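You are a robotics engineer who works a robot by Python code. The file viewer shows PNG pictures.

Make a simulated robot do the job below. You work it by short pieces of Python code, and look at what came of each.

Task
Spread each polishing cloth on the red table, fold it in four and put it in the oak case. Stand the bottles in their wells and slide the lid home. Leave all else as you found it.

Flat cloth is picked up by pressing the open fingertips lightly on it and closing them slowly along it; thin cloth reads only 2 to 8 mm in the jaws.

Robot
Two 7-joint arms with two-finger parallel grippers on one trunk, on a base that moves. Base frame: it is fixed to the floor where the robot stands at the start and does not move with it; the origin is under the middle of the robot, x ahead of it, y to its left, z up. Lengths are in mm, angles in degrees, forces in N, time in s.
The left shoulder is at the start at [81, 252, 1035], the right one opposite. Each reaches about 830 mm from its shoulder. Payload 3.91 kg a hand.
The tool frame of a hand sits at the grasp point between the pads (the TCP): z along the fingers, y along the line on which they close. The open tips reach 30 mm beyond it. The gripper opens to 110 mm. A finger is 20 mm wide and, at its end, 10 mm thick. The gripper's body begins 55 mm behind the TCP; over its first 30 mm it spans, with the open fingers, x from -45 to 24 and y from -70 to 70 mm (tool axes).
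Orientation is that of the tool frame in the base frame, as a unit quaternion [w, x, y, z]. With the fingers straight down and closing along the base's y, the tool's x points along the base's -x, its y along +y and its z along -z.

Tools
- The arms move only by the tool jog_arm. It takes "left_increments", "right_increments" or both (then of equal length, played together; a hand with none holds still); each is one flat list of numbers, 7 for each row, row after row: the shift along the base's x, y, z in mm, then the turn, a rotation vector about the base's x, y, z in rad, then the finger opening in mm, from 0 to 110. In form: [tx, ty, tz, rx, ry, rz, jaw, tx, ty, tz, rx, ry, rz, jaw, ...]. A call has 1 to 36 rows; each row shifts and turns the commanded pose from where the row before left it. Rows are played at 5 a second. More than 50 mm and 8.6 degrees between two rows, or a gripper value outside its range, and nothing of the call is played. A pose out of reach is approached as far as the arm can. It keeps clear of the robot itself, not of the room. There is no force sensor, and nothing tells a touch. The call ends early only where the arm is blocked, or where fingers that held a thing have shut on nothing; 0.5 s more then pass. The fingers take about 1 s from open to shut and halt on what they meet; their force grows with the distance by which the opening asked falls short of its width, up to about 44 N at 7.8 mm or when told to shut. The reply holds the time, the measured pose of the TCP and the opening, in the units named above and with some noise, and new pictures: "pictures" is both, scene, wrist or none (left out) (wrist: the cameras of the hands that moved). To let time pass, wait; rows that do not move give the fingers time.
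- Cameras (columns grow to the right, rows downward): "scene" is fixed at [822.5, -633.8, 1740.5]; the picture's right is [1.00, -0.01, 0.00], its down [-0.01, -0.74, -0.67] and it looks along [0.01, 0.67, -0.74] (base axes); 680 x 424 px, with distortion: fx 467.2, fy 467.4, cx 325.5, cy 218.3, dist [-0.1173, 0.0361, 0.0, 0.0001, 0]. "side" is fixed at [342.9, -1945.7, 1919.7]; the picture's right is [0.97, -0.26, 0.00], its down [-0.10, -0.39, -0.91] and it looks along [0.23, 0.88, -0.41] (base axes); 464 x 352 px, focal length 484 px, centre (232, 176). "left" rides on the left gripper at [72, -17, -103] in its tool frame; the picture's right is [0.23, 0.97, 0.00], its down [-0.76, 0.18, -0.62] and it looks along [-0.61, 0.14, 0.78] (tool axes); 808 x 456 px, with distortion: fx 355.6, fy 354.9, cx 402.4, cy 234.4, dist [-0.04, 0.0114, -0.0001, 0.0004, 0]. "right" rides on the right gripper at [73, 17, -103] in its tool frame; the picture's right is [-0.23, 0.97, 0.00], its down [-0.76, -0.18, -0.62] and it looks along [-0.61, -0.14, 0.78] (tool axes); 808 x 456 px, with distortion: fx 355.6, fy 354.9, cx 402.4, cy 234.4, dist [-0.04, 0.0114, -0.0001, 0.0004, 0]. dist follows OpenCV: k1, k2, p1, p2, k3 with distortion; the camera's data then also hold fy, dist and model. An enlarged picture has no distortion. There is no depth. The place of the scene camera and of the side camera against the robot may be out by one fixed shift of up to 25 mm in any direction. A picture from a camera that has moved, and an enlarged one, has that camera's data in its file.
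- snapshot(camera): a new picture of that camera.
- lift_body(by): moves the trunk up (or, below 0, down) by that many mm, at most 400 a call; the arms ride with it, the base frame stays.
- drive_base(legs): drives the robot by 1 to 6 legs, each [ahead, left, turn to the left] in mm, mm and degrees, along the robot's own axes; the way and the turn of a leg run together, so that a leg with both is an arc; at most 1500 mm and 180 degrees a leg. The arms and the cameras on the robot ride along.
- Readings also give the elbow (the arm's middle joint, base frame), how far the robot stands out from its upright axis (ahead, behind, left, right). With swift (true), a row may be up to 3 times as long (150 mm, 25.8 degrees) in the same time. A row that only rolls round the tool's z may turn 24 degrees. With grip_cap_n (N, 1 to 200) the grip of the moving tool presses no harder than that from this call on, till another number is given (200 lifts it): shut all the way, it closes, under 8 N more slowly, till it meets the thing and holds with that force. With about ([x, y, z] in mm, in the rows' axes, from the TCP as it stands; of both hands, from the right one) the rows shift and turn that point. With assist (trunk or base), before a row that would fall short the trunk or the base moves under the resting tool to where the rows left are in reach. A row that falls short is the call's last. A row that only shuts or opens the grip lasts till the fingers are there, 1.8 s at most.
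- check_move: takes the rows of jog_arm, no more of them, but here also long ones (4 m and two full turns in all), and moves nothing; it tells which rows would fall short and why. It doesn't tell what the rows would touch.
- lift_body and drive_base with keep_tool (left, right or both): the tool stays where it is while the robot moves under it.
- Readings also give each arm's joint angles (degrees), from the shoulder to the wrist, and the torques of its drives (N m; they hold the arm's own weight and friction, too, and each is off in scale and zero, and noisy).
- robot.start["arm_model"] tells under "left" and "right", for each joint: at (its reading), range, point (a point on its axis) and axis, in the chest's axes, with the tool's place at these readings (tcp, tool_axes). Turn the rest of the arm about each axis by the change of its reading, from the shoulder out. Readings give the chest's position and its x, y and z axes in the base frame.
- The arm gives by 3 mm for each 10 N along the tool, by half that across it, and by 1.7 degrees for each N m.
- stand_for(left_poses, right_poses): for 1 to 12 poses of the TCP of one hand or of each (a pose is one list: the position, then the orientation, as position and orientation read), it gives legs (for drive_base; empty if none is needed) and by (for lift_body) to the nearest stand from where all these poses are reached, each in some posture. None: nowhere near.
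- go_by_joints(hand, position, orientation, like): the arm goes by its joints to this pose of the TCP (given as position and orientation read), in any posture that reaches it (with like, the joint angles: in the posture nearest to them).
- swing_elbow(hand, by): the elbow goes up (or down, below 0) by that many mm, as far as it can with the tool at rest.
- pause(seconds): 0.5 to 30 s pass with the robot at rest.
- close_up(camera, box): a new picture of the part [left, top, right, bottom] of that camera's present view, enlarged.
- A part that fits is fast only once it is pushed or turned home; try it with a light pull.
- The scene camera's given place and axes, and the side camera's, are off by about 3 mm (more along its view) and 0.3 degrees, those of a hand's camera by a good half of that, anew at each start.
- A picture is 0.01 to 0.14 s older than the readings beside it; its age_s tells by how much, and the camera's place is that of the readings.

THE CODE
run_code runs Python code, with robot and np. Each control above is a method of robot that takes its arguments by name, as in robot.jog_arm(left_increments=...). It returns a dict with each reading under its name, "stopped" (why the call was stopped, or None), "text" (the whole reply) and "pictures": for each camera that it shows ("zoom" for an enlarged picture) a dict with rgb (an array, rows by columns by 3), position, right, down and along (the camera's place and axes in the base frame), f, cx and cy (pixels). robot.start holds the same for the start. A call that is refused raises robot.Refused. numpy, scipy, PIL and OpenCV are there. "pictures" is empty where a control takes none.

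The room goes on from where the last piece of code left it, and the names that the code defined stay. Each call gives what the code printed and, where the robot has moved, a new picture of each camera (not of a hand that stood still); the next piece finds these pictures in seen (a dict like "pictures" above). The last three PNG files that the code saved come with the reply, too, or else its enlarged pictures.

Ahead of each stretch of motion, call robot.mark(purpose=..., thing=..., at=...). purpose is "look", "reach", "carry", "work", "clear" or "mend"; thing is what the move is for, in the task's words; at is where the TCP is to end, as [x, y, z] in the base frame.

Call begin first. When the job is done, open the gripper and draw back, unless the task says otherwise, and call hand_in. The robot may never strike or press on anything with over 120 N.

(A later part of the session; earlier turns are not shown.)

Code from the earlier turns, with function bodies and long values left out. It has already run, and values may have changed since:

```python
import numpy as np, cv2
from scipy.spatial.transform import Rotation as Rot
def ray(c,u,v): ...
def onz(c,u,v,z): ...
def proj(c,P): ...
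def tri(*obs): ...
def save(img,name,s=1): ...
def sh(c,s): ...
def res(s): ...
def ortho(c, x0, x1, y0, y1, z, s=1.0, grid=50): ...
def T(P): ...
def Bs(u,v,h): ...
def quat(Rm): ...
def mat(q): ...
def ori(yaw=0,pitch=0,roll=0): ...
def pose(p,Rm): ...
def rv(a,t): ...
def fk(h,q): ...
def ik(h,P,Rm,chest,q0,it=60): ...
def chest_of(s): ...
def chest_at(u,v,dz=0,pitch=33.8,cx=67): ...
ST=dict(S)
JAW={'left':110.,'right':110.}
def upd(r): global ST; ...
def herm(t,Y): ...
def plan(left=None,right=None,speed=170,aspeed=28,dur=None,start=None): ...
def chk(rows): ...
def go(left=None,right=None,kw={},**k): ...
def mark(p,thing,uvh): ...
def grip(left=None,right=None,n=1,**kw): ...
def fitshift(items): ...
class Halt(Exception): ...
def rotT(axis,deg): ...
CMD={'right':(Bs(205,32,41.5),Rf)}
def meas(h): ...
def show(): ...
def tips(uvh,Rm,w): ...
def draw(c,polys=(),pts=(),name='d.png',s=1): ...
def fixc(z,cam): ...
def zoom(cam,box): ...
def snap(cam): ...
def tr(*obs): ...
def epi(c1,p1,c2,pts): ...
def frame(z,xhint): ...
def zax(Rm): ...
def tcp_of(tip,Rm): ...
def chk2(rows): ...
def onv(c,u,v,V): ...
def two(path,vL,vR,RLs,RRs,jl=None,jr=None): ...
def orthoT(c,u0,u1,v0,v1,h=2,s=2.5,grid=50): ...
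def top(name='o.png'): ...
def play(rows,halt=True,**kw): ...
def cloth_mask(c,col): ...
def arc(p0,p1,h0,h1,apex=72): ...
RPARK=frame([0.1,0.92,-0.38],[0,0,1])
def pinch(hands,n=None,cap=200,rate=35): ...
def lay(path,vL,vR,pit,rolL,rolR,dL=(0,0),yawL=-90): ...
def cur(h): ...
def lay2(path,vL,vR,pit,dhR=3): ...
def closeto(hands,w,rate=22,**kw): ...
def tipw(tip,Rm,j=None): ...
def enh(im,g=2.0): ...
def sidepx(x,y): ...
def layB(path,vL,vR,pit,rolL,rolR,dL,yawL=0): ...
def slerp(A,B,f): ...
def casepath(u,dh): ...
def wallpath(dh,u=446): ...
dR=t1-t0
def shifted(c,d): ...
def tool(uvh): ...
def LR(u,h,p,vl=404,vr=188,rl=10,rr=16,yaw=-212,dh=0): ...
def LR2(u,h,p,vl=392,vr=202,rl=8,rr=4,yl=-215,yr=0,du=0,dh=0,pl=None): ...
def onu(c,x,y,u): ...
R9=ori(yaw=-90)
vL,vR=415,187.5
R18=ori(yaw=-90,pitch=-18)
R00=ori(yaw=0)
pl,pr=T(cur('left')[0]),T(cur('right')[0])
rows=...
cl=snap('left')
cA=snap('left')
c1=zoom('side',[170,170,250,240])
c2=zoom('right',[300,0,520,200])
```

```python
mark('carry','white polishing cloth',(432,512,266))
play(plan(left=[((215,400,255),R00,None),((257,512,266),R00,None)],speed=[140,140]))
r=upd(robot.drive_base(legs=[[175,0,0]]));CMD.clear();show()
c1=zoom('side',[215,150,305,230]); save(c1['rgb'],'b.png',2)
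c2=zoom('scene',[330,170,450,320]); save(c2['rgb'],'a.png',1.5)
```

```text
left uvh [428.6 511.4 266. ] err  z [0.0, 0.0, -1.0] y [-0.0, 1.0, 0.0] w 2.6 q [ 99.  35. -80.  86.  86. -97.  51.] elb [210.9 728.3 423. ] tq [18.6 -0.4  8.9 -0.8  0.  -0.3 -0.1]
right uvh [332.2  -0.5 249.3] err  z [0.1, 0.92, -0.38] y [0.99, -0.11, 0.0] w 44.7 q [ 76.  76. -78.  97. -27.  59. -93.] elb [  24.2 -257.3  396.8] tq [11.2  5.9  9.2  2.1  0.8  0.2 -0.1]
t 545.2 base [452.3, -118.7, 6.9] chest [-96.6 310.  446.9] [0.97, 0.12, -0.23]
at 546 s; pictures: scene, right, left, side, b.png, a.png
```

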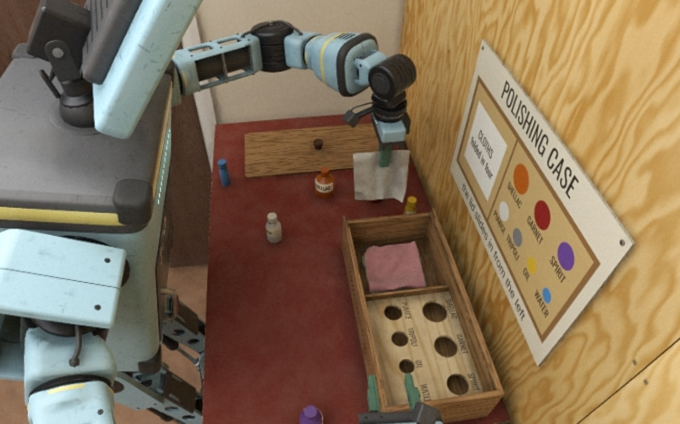

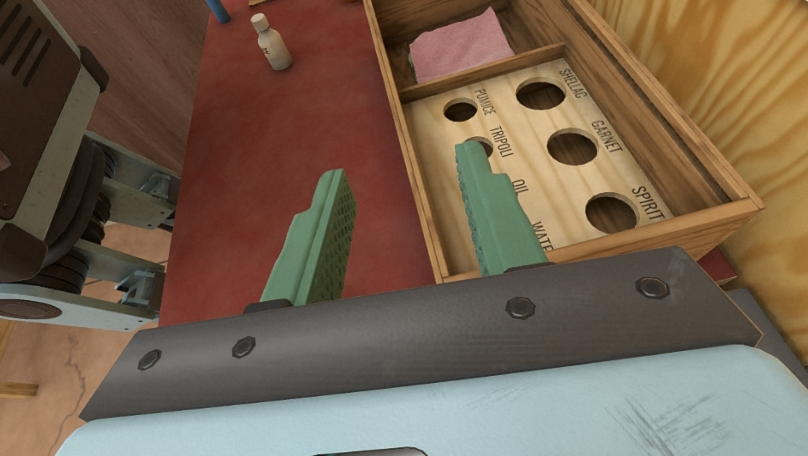

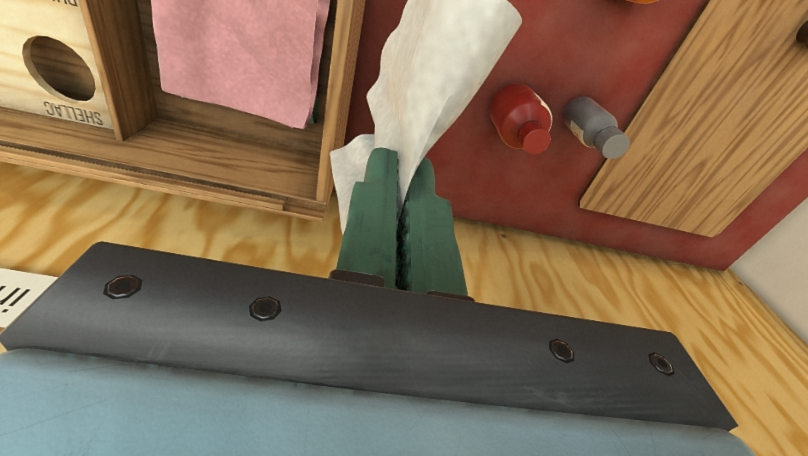

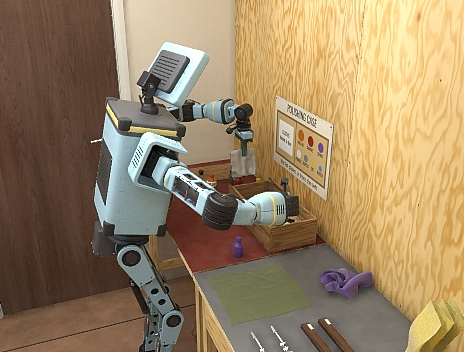

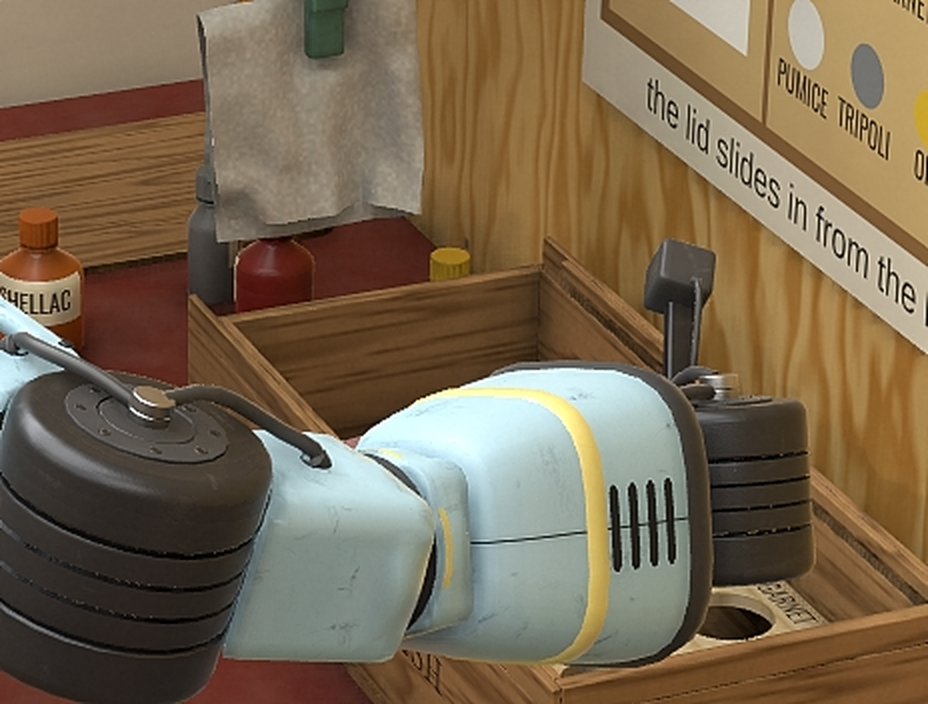

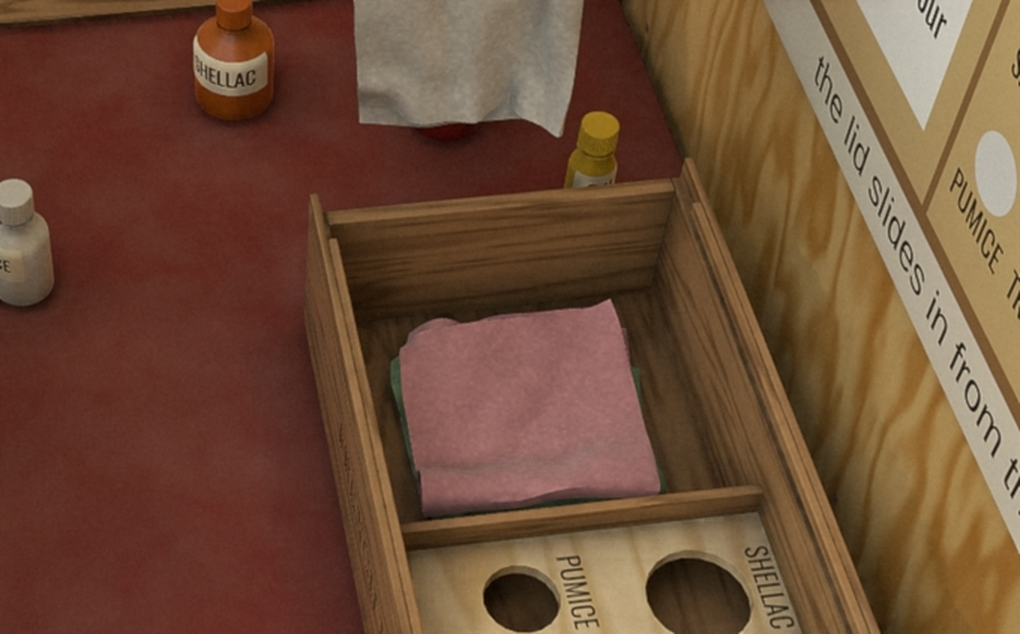

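```python
cl=snap('left')
tr((cl,305,128),(c2,610/1.5,300/1.5))
tr((cl,162,90),(c2,660/1.5,492/1.5))
z=zoom('left',[120,0,400,160]);save(z['rgb'],'a.png')
rows=plan(left=wallpath(12),speed=[90,70,80,80,70,60,50]);chk2(rows)
```

```text
[507.4 435.3  43. ] [2.0, 2.0]
[500.8 304.1  40.6] [1.8, 1.8]
21 every row is in reach
at 546 s; pictures: scene, side, a.png
```

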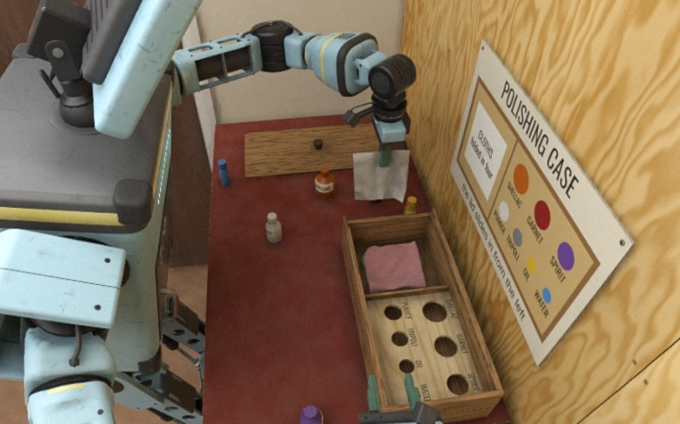

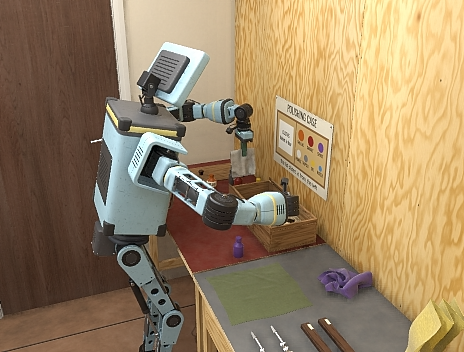

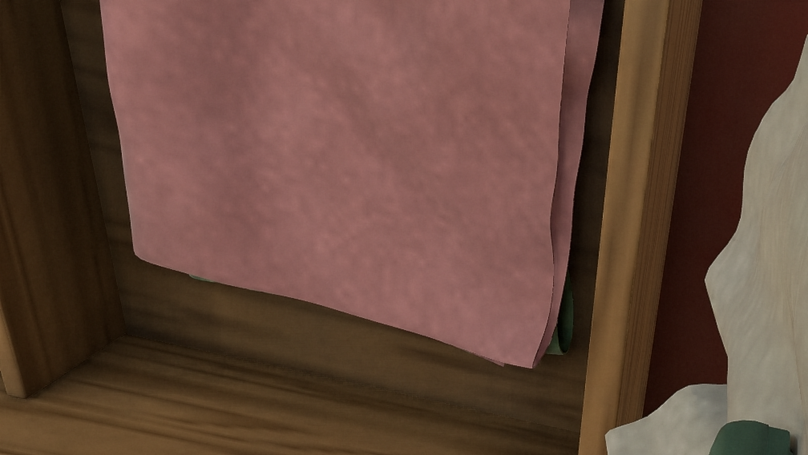

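```python
mark('carry','white polishing cloth',wallpath(12)[-1][0])
play(rows);show()
c2=zoom('scene',[330,170,450,320]); save(c2['rgb'],'a.png',1.5)
```

```text
left uvh [445.6 335.4  84.2] err [-0.4 -0.3  0. ] z [0.0, 0.34, -0.94] y [-0.0, 0.94, 0.34] w 2.6 q [ 86.  -9. -94.  39.  67. -91.  51.] elb [230.2 479.2 342.8] tq [19.3 -2.4  5.2  0.  -0.3 -0.4 -0. ]
right uvh [331.9  -0.5 249.7] err  z [0.1, 0.92, -0.38] y [0.99, -0.11, 0.0] w 44.7 q [ 76.  76. -78.  97. -27.  59. -93.] elb [  24.2 -257.3  396.8] tq [11.2  5.8  8.8  1.9  0.8  0.1 -0.1]
t 550.5 base [452.7, -118.7, 6.9] chest [-96.7 310.1 446.4] [0.97, 0.12, -0.23]
at 551 s; pictures: scene, left, side, a.png
```

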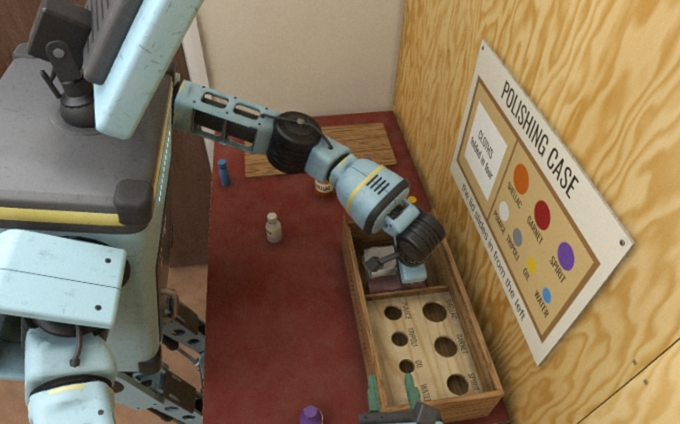

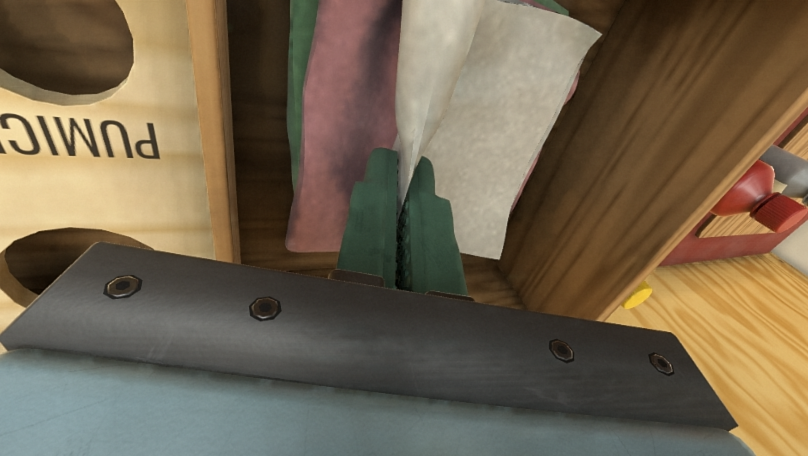

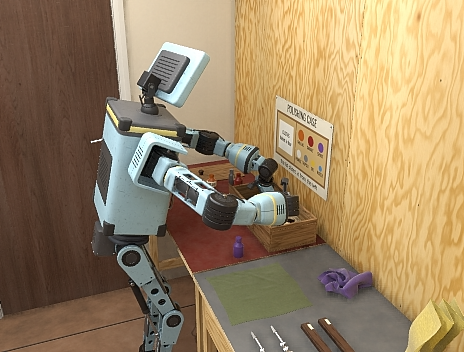

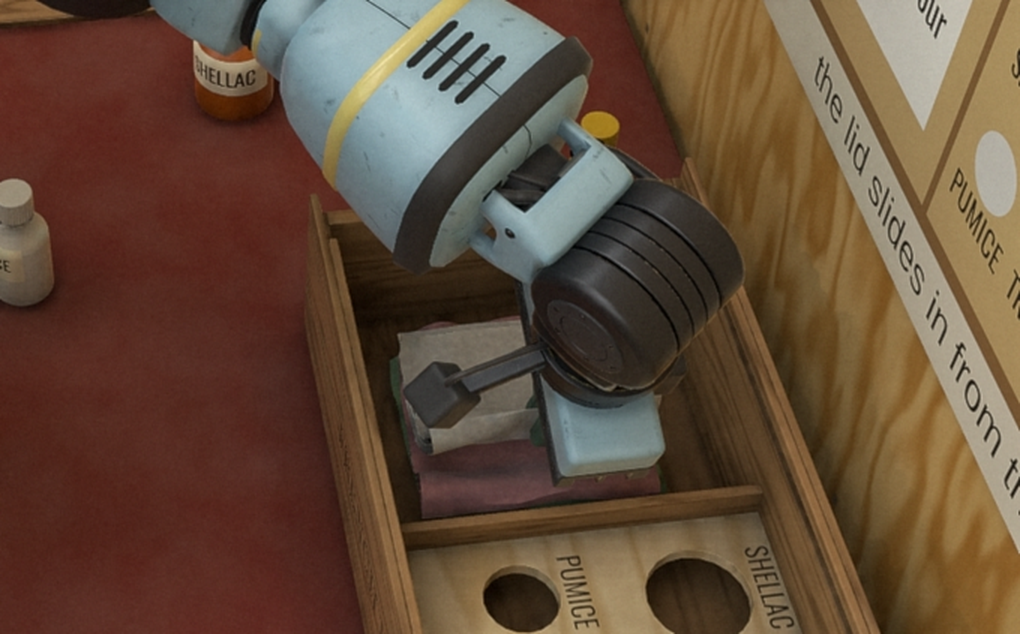

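```python
dh=12
mark('clear','white polishing cloth',(440,330,215))
rows=plan(left=[tipw((446,333,48+dh),ori(yaw=0,roll=18),24),tipw((446,320,62+dh),ori(yaw=0,roll=14),26),tipw((446,312,88+dh),ori(yaw=0,roll=11),28),tipw((440,325,150),ori(yaw=0,roll=5),34),tipw((425,360,195),ori(yaw=0),44)],dur=[0.8,0.6,0.6,0.5,0.5],speed=120)
play(rows);show()
c2=zoom('scene',[330,170,450,320]); save(c2['rgb'],'a.png',1.5)
```

```text
left uvh [424.2 359.7 224.9] err [-0.8 -0.3 -0.1] z [0.01, -0.0, -1.0] y [0.0, 1.0, -0.0] w 43.7 q [ 95.  14. -82.  76.  80. -94.  61.] elb [248.6 615.  397.9] tq [20.3 -1.3  8.8 -0.4  0.1 -0.2 -0.1]
right uvh [331.9  -0.6 249.4] err  z [0.1, 0.92, -0.38] y [0.99, -0.11, 0.0] w 44.7 q [ 76.  76. -78.  97. -27.  59. -93.] elb [  24.2 -257.3  396.8] tq [11.8  6.3  9.2  2.2  0.8  0.1 -0.1]
t 554.2 base [452.7, -118.7, 6.8] chest [-97.  309.9 447. ] [0.97, 0.12, -0.23]
at 554 s; pictures: scene, left, side, a.png
```

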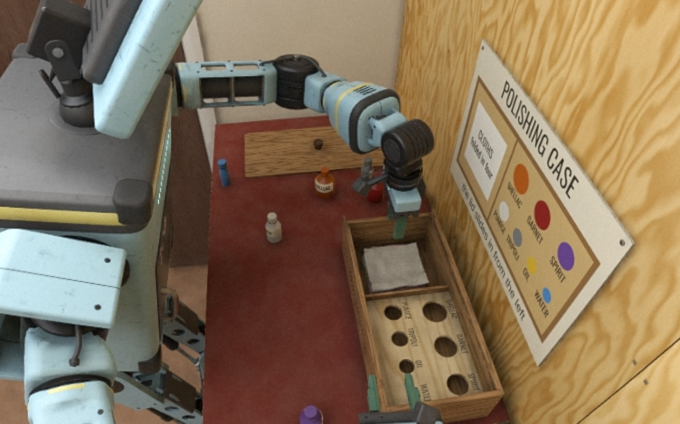

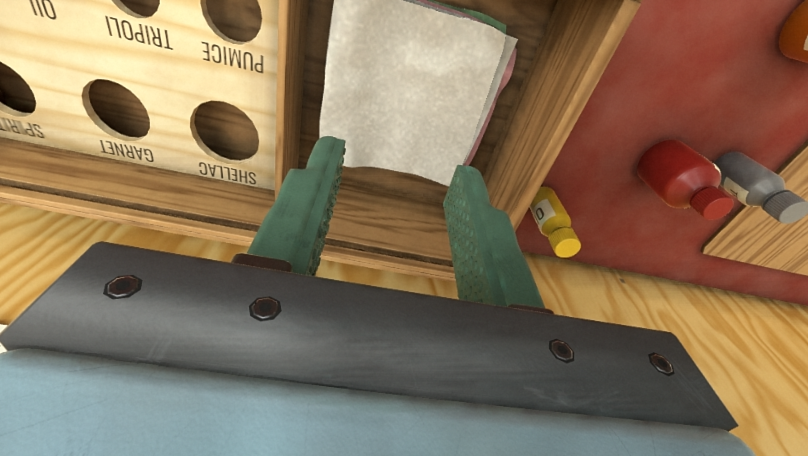

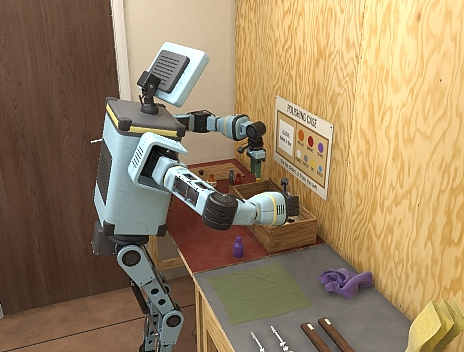

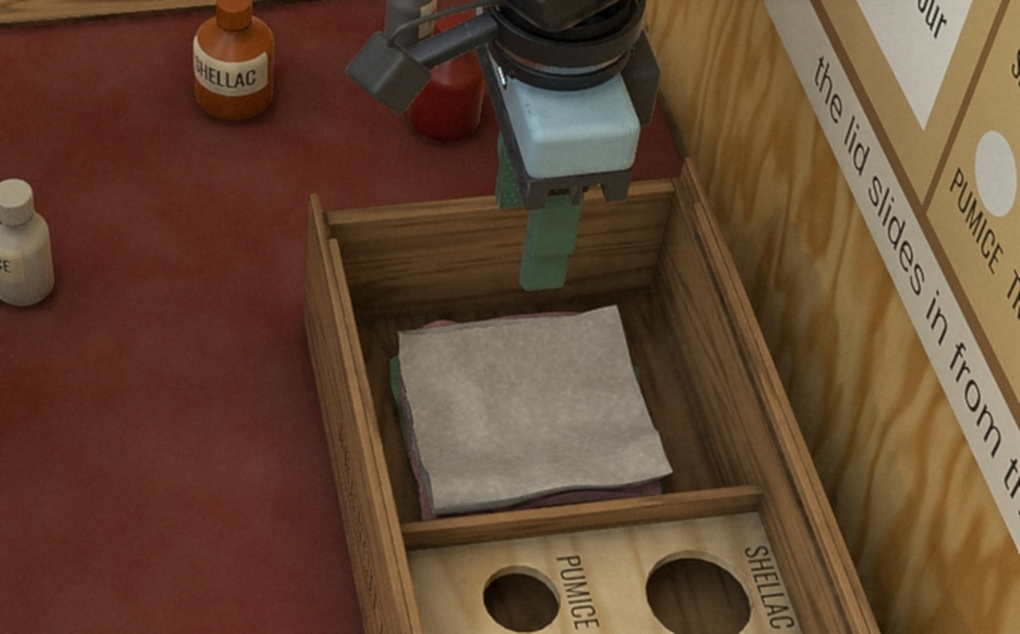

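```python
sw=zoom('scene',[355,285,495,415]);cl=snap('left');cr=snap('right')
ims=[orthoT(c,350,550,20,290,h,3,grid=50) for c,h in((sw,52.5),(cl,57),(shifted(cr,dR),52.5))]
save(ims[0],'a.png');save(ims[1],'b.png');save(ims[2],'c.png')
```

```text
at 554 s; pictures: a.png, b.png, c.png
```

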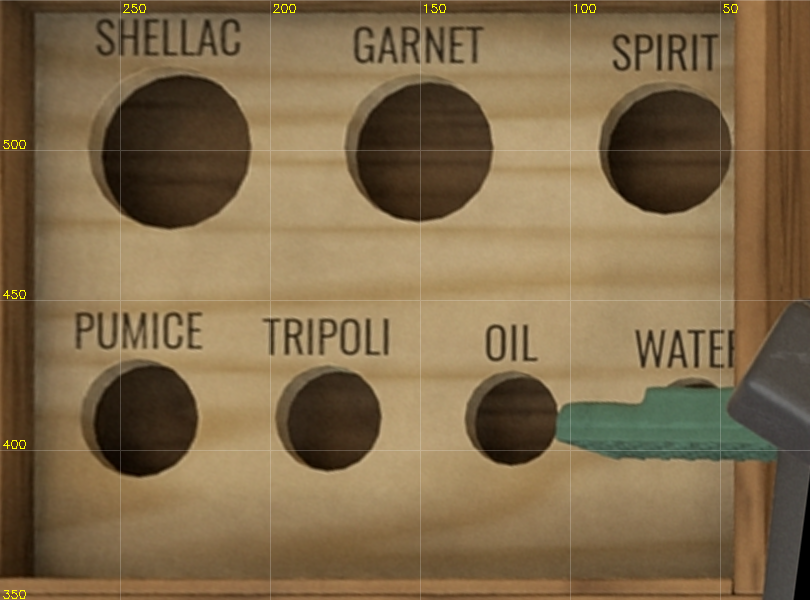

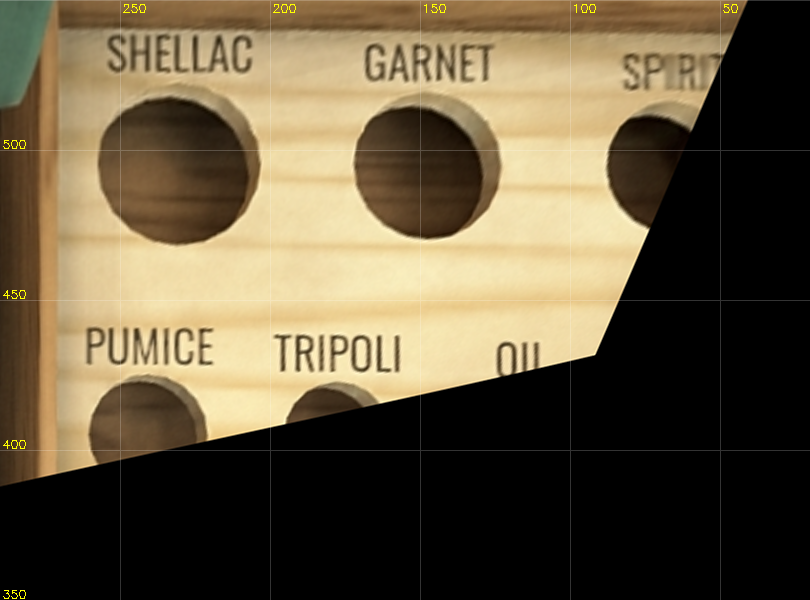

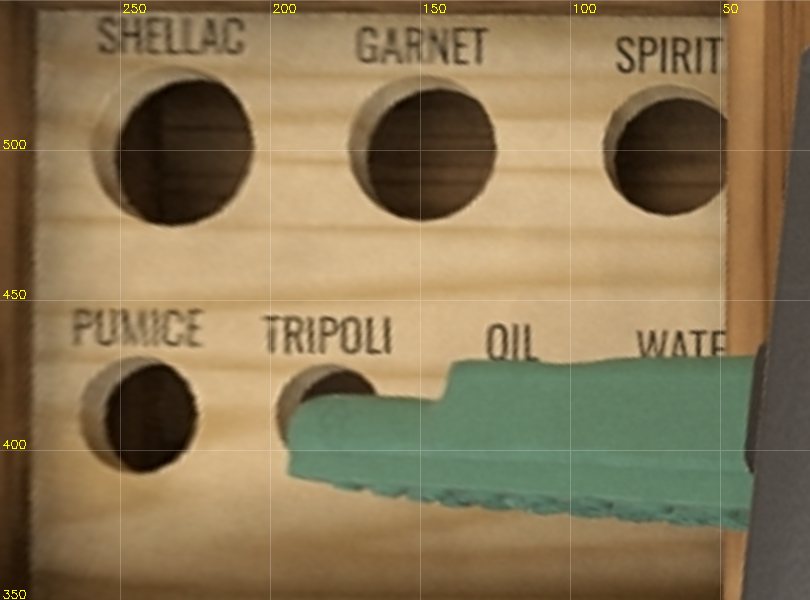

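```python
WELL=dict(orange=(500.7,233.3,54),red=(500.7,150.3,49),purple=(500.7,68,44),white=(410.7,243.3,39),grey=(410.7,180.3,35),yellow=(410.7,119.3,31),blue=(410.7,59.3,27))
BOT=dict(white=(170,528),blue=(44,747),orange=(320,676),grey=(441,701),red=(454,635),yellow=(523,537),purple=(211,42))
def chkto(h,wps):
    p,Rm=cur(h);rows=[]
    for uvh,R in wps:
        P=Bs(*uvh);rows+=list(P-p)+list(Rot.from_matrix(R@Rm.T).as_rotvec())+[JAW[h]];p,Rm=P,R
    return robot.check_move(**{h+'_increments':[float(x) for x in rows]})['text']
for k in ['orange','red','white','grey','yellow','blue']:
    u,v,_=WELL[k];R=ori(yaw=-90 if k=='blue' else 0)
    print(k,'well:',chkto('left',[((u-4,v-2,240),R),((u-4,v-2,115),R)])[:400])
    u,v=BOT[k]
    print(k,'bottle:',chkto('left',[((u,v,240),R),((u,v,105),R)])[:400])
print({k:v for k,v in ST.items() if k not in('text','pictures','arm_model')})
```

```text
orange well: left hand would fall short: row 1, 2 (row 1: the arm would meet the robot's body; short by 28.0 mm and 0.0 degrees; the last pose is in reach with the trunk moved by -100.0 mm; with assist the robot looks for a place from which the rows are in reach)
orange bottle: every row is in reach
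red well: left hand would fall short: row 1, 2 (row 1: the arm would meet the robot's body; short by 91.0 mm and 0.0 degrees; no clear posture reaches the last pose from here; it does with the base 71.0 mm ahead and -71.0 to the left and the trunk moved by -150.0; with assist the robot looks for a place from which the rows are in reach)
red bottle: every row is in reach
white well: every row is in reach
white bottle: left hand would fall short: row 1 (row 1: joint 4 at its end (1 is at the shoulder); short by 8.0 mm and 0.0 degrees; another posture of the arm reaches the last pose; with assist the robot looks for a place from which the rows are in reach)
grey well: left hand would fall short: row 2 (row 2: the arm would meet the robot's body; short by 104.0 mm and 0.0 degrees; the last pose is in reach with the trunk moved by -100.0 mm; with assist the robot looks for a place from which the rows are in reach)
grey bottle: every row is in reach
yellow well: left hand would fall short: row 1, 2 (row 1: the arm would meet the robot's body; short by 66.0 mm and 0.0 degrees; no clear posture reaches the last pose from here; it does with the base 71.0 mm ahead and -71.0 to the left; it does with the tool turned by [-19.0, -24.0, 0.0] degrees about the base axes; with assist the robot looks for a place from which the rows are in reach)
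yellow bottle: every row is in reach
blue well: left hand would fall short: row 1, 2 (row 1: the arm would meet the robot's body; short by 128.0 mm and 38.0 degrees; no clear posture reaches the last pose from here; it does with the base 0.0 mm ahead and -200.0 to the left; with assist the robot looks for a place from which the rows are in reach)
blue bottle: left hand would fall short: row 1, 2 (row 1: joint 4 at its end (1 is at the shoulder); short by 183.0 mm and 31.0 degrees; another posture of the arm reaches the last pose; with assist the robot looks for a place from which the rows are in reach)
{'stopped': None, 'time': 554.2, 'left_position': [973.9, -1.3, 1017.9], 'left_orientation': [0.003, -0.059, 0.998, -0.001], 'left_gripper_width': 43.7, 'left_joint angles': [94.8, 14.1, -81.5, 76.3, 80.2, -93.9, 61.0], 'left_joint torques': [20.26, -1.26, 8.81, -0.4, 0.07, -0.25, -0.11], 'left_elbow': [768.9, 231.0, 1190.9], 'right_position': [925.6, -370.1, 1042.4], 'right_orientation': [-0.394, 0.584, 0.591, 0.392], 'right_gripper_width': 44.7, 'right_joint angles': [76.2, 75.7, -77.9, 96.9, -26.7, 59.3, -92.9], 'right_joint torques': [11.84, 6.26, 9.2, 2.23, 0.77, 0.1, -0.07], 'right_elbow': [650.9, -661.9, 1189.8], "left joints allow a turn about the tool's z of": [230.0, -110.0], 'trunk travel left (down, up)': [-488.0, 26.0], 'robot x, y, heading': [452.7, -118.7, 6.8], 'stands out': [580.0, 280.0, 370.0, 630.0], 'chest position': [462.5, -113.4, 1240.0], 'chest axes': [[0.9656, 0.1177, -0.232], [-0.121, 0.9927, 0.0001], [0.2303, 0.0279, 0.9727]]}
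at 554 s; pictures: scene, side
```

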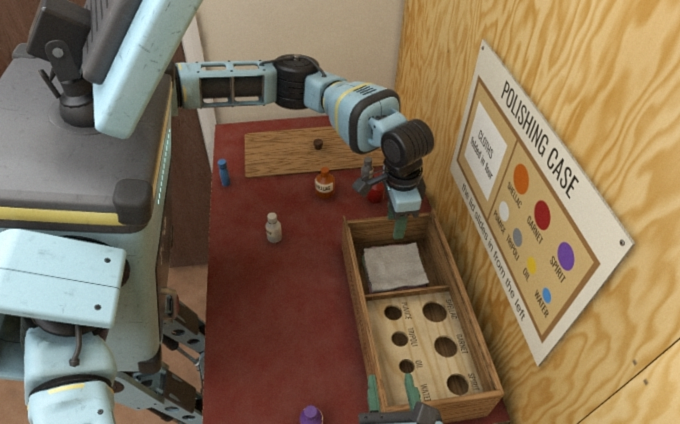

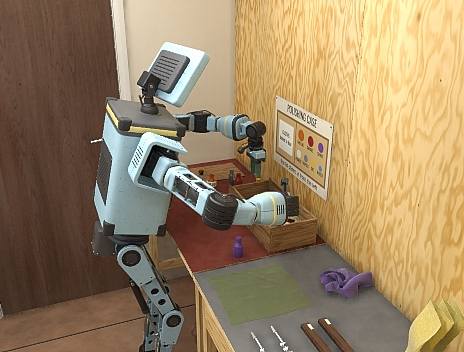

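```python
print({k:v for k,v in robot.start.items() if k in('stands out','chest position','trunk travel left (down, up)','robot x, y, heading')})
z=zoom('side',[60,200,300,352]);save(z['rgb'],'a.png',2)
z2=zoom('scene',[0,250,260,424]);save(z2['rgb'],'b.png',1.5)
def pose(uvh,R):
    q=Rot.from_matrix(R).as_quat();return [float(x) for x in Bs(*uvh)]+[float(q[3]),float(q[0]),float(q[1]),float(q[2])]
P=[]
for k in ['orange','red','grey','yellow','blue','white']:
    u,v,_=WELL[k];R=ori(yaw=-90 if k=='blue' else 0)
    P.append(pose((u-4,v-2,115),R));P.append(pose((*BOT[k],105),R))
r=robot.stand_for(left_poses=P);print(r['text'])
r=robot.stand_for(left_poses=[p for i,p in enumerate(P) if i not in(8,9)]);print(r['text'])
print(robot.start['arm_model']['left'])
```

```text
{'trunk travel left (down, up)': [-296.0, 218.0], 'robot x, y, heading': [-2.2, -1.0, 0.2], 'stands out': [470.0, 320.0, 560.0, 520.0], 'chest position': [64.7, 0.1, 1046.2]}
legs: [[-150.0, -75.0, 0.0], [0.0, 0.0, -60.0]]
by: -100.0
legs: [[-150.0, -75.0, 0.0], [0.0, 0.0, -60.0]]
by: -100.0
{'at': [111.73, 48.89, -56.21, 122.5, 96.96, -115.3, 72.88], 'range': [[-66.0, 170.0], [-23.0, 147.0], [-147.0, 147.0], [2.0, 144.0], [-164.0, 164.0], [-115.0, 115.0], [-172.0, 172.0]], 'point': [[20.0, 182.0, 0.0], [20.0, 252.0, 0.0], [81.0, 327.2, 24.3], [234.5, 486.4, 103.5], [254.9, 411.5, 170.9], [252.6, 230.7, 275.4], [282.9, 230.9, 229.6]], 'axis': [[0.0, -1.0, 0.0], [-0.3703, 0.0, 0.9289], [-0.6108, -0.7534, -0.2435], [0.697, -0.3657, -0.6169], [0.0112, 0.8657, -0.5004], [-0.7962, -0.295, -0.5282], [-0.5517, -0.0044, 0.834]], 'slides': [False, False, False, False, False, False, False], 'tcp': [357.4, 231.5, 117.0], 'tool_axes': [[-0.834, -0.0007, -0.5517], [-0.003, 1.0, 0.0032], [0.5517, 0.0044, -0.834]]}
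at 554 s; pictures: scene, side, a.png, b.png
```

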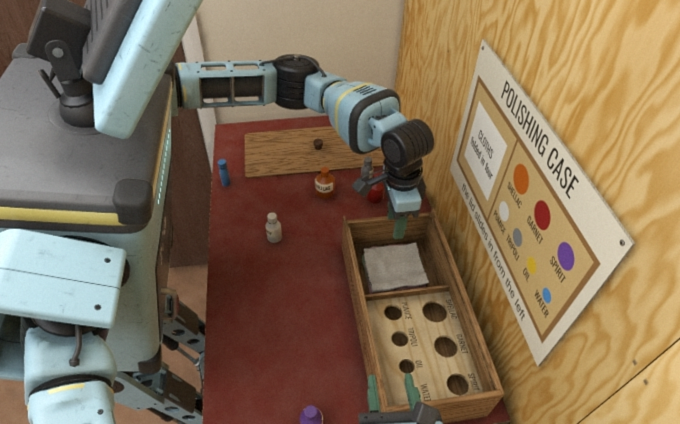

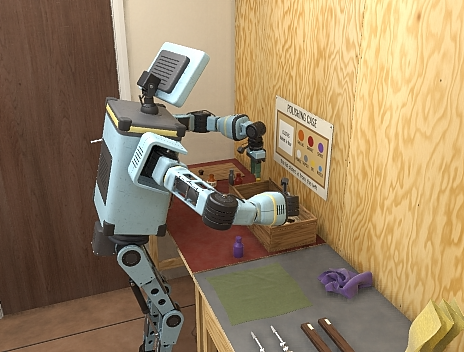

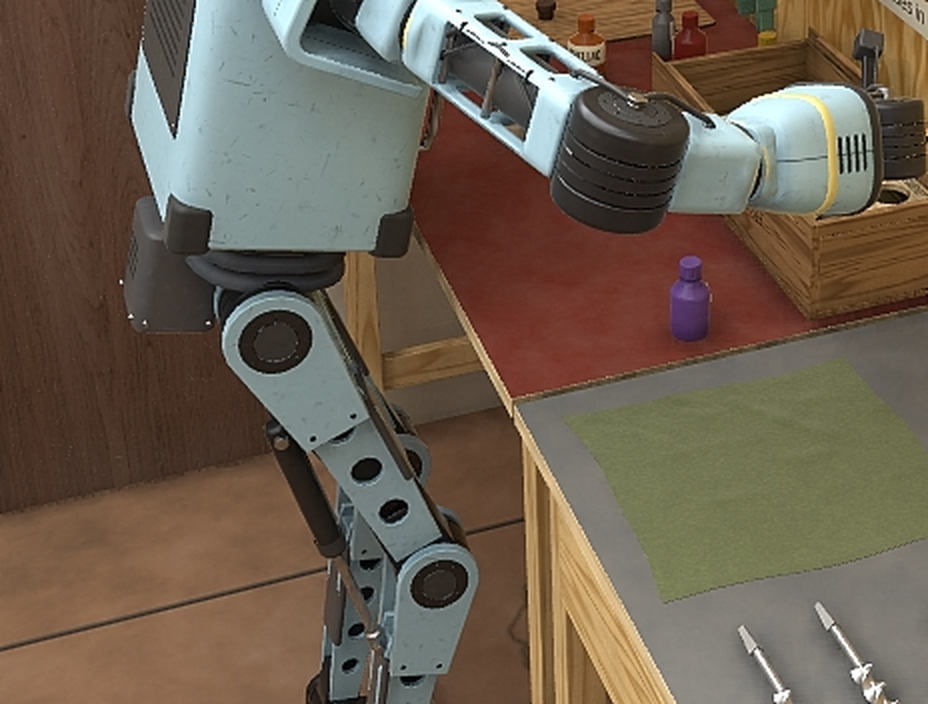

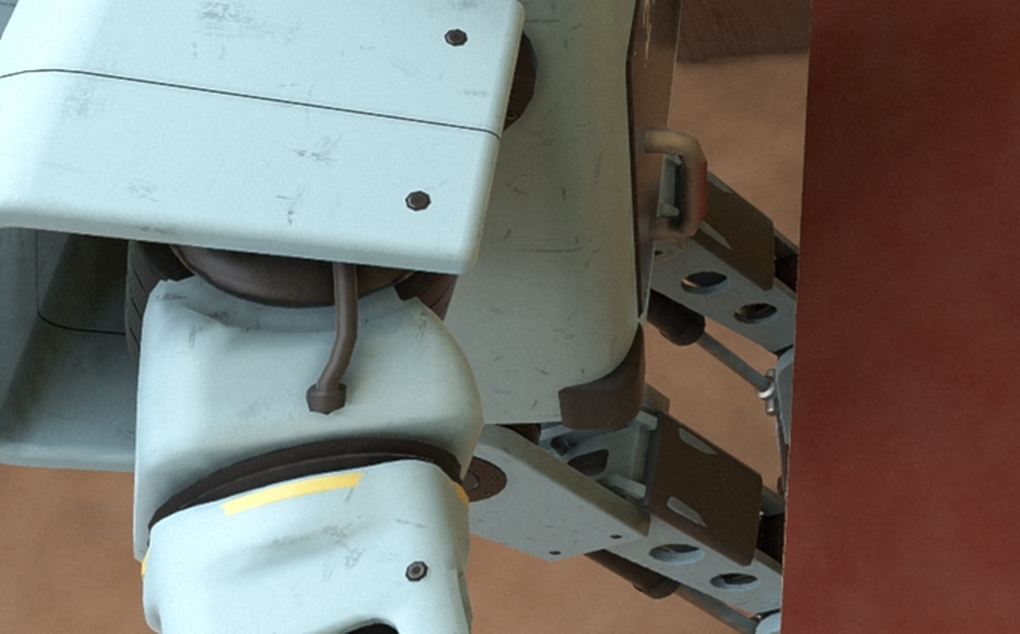

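```python
p1=zoom('scene',[280,390,340,424]);p2=zoom('side',[222,230,256,262])
save(p1['rgb'],'a.png',1.5);save(p2['rgb'],'b.png',2)
tr((z2,620/1.5,425/1.5),(z,400/2,252/2))
for nm,p,v in [('rknee',(440,582),180),('rkneefront',(478,575),180),('lkneefront',(430,455),420),('hip',(275,340),180),('back',(125,325),240),('rear corner',(170,250),170),('front corner',(412,250),170)]:
    print(nm,T(onv(z,p[0]/2,p[1]/2,v)).round(0) if 0 else None, end=' ')
    o,d=ray(z,p[0]/2,p[1]/2);o2=T(o);d2=T(o+d*100)-o2;print((o2+d2*((v-o2[1])/d2[1])).round(0))
for nm,p in [('leg',(527,600)),('leg',(540,600)),('leg',(552,600)),('leg',(565,600))]:
    print(nm,[onu(z,p[0]/2,p[1]/2,u).round(0) for u in (10,20,30)])
```

```text
[-69.8 143.3 106. ] [2.6, 2.6]
rknee None [ -43.  180. -358.]
rkneefront None [   2.  180. -362.]
lkneefront None [  10.  420. -363.]
hip None [-201.  180.   10.]
back None [-344.  240.   27.]
rear corner None [-296.  170.  145.]
front corner None [-53. 170.  91.]
leg [array([  10.,   11., -264.]), array([  20.,   45., -295.]), array([  30.,   79., -326.])]
leg [array([  10.,  -36., -226.]), array([  20.,   -3., -256.]), array([  30.,   30., -286.])]
leg [array([  10.,  -78., -192.]), array([  20.,  -46., -222.]), array([  30.,  -14., -251.])]
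leg [array([  10., -120., -158.]), array([  20.,  -89., -186.]), array([  30.,  -58., -215.])]
at 554 s; pictures: a.png, b.png
```

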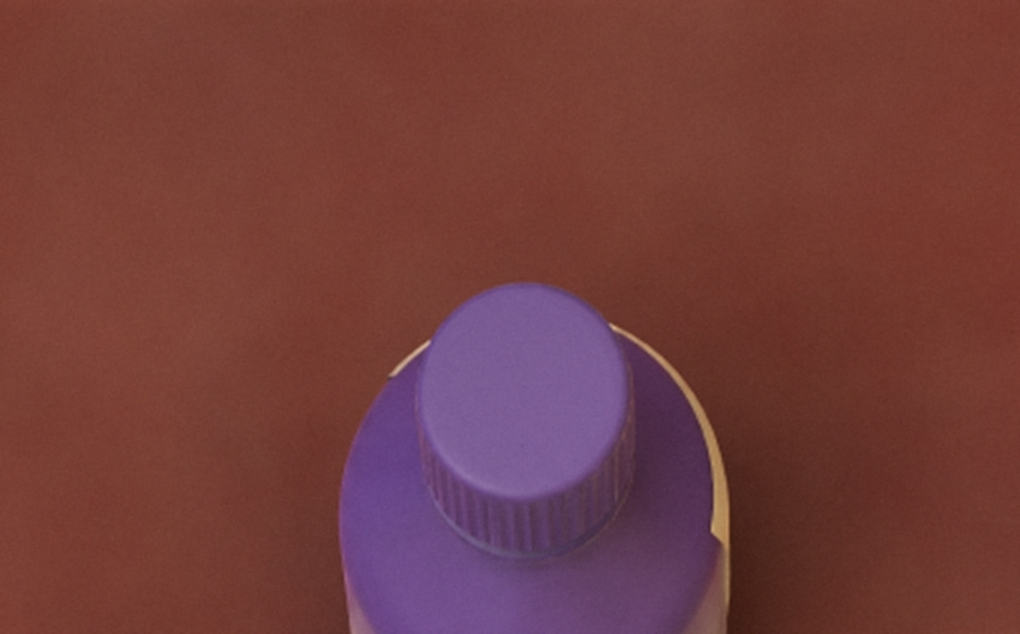

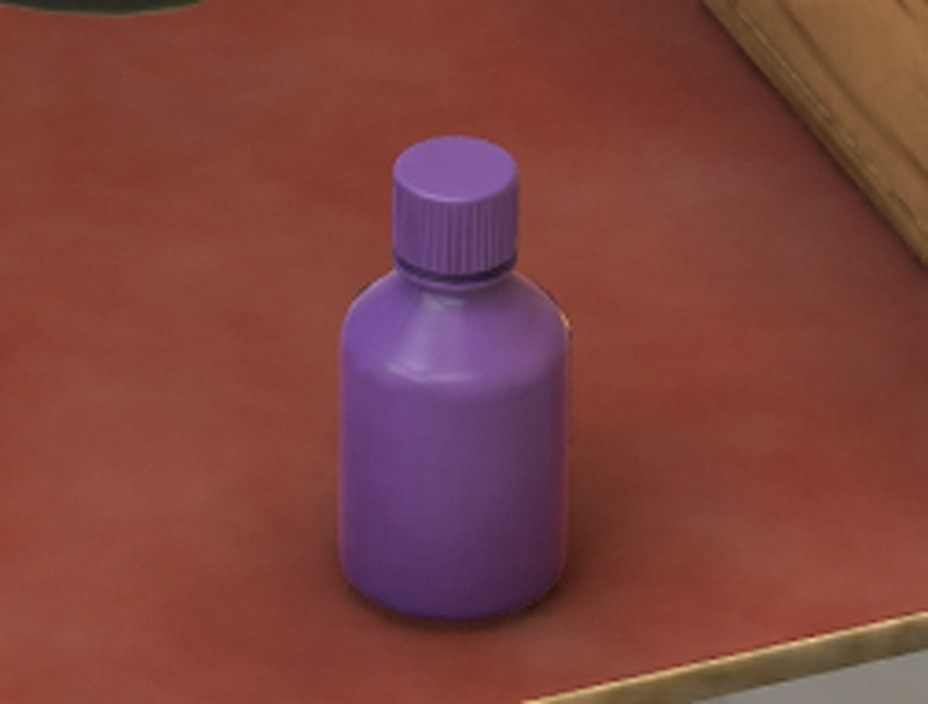

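```python
Pp=tr((p1,525/1.5,390/1.5),(p2,456/2,169/2))
def width(c,x0,x1,y,uvh):
    d0=ray(c,x0,y)[1];d1=ray(c,x1,y)[1];d0=d0/np.linalg.norm(d0);d1=d1/np.linalg.norm(d1)
    return 2*np.linalg.norm(Bs(*uvh)-np.array(c['position']))*np.sin(np.arccos(d0@d1)/2)
print('cap',width(p1,419/1.5,631/1.5,400/1.5,Pp),width(p2,393/2,519/2,190/2,Pp))
print('body',width(p1,340/1.5,724/1.5,520/1.5,(Pp[0],Pp[1],52)),width(p2,339/2,568/2,480/2,(Pp[0],Pp[1],25)))
b1=zoom('scene',[295,150,430,235]);b2=zoom('side',[195,160,262,200]);b3=zoom('scene',[205,150,300,250])
save(b1['rgb'],'a.png',1.5);save(b2['rgb'],'b.png',2);save(b3['rgb'],'c.png',1.5)
```

```text
[210.9  43.7  88.3] [1.4, 1.4]
cap 22.29153716094698 22.929195897053958
body 41.699040920342 42.2277653921524
at 554 s; pictures: a.png, b.png, c.png
```

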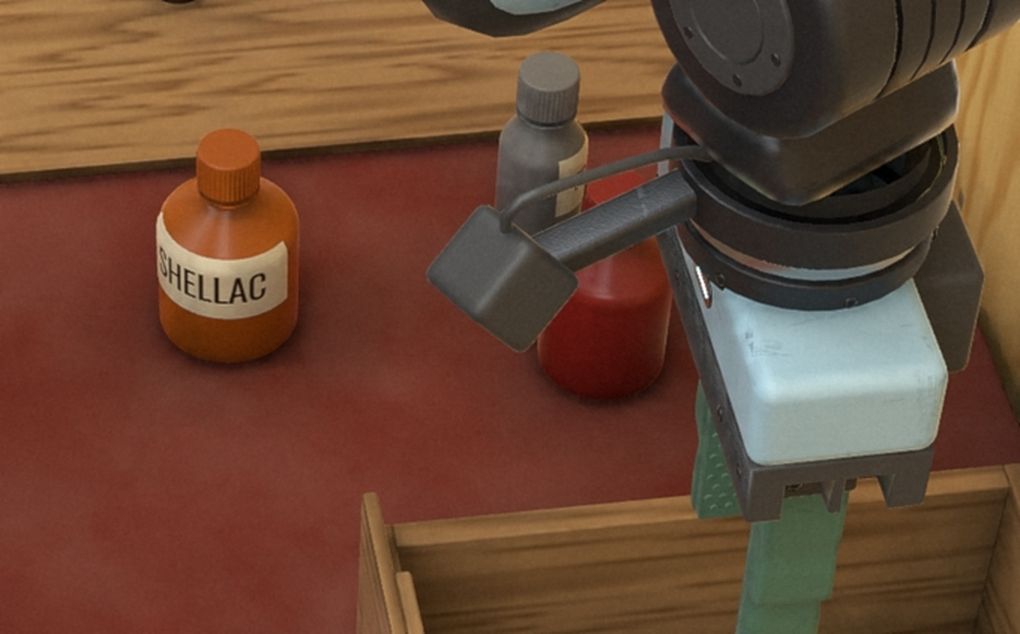

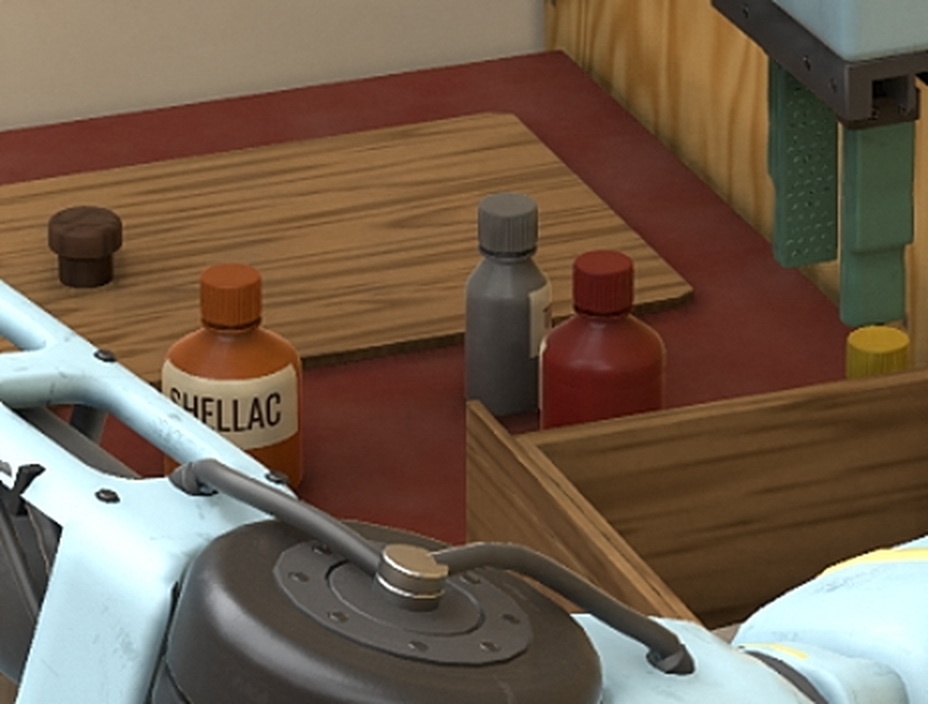

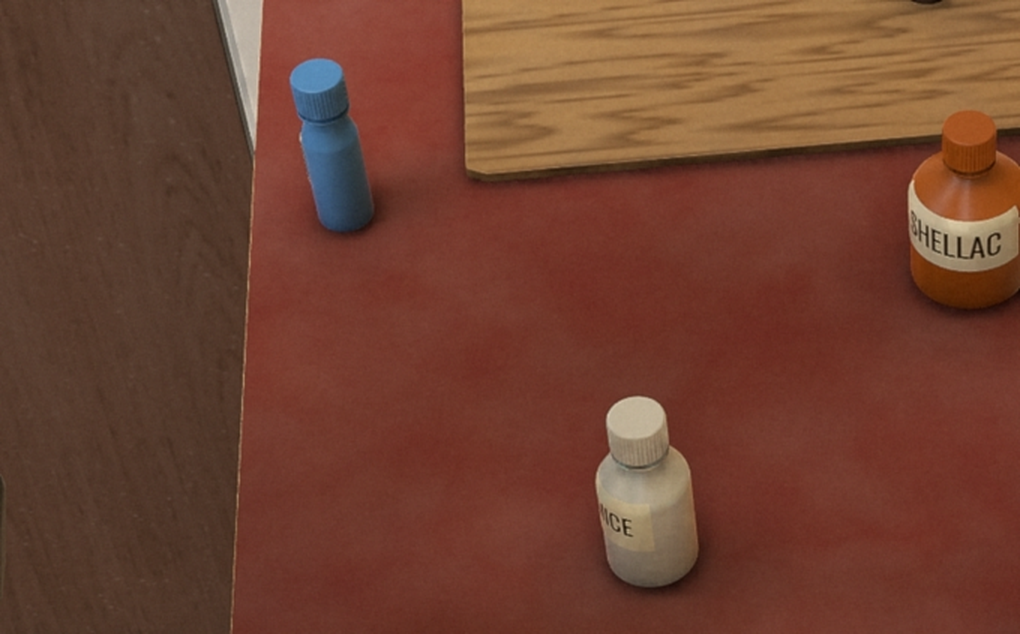

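```python
print(chkto('right',[((208.4,44.6,200),R9),((208.4,44.6,110),R9),((230,46,240),R9),((498,69,245),R9),((498,69,120),R9)]))
rows=plan(right=[((275,22,245),slerp(RPARK,R9,0.5),52),((215,43,200),slerp(RPARK,R9,0.93),58),((208.4,44.6,152),R9,60)],speed=[140,120,70],aspeed=38)
if chk2(rows):
    mark('reach','SPIRIT bottle',(208.4,44.6,110));play(rows);show()
    cr=snap('right');zr=zoom('right',[280,20,520,200]);save(zr['rgb'],'a.png')
    save(np.hstack([orthoT(zr,170,250,5,85,88.3+7.1,6,grid=10),orthoT(zr,170,250,5,85,3+7.1,6,grid=10)]),'b.png')
```

```text
every row is in reach
15 every row is in reach
left uvh [424.3 360.2 225. ] err [-0.7  0.2  0. ] z [0.01, -0.0, -1.0] y [0.0, 1.0, -0.0] w 43.7 q [ 95.  14. -82.  76.  80. -94.  61.] elb [249.7 614.8 398. ] tq [19.1 -0.9  8.6  0.1  0.  -0.2 -0.1]
right uvh [208.9  45.4 152.2] err [0.5 0.8 0.2] z [-0.0, -0.0, -1.0] y [1.0, 0.0, -0.0] w 60.6 q [  86.   65.  -92.  134. -108.   82.  -19.] elb [  81.8 -231.1  392.1] tq [ 9.9  2.8  7.2  2.9 -0.1 -0.  -0.2]
t 557.6 base [452.7, -118.7, 6.8] chest [-96.8 310.1 446.9] [0.97, 0.12, -0.23]
at 558 s; pictures: scene, right, side, a.png, b.png
```

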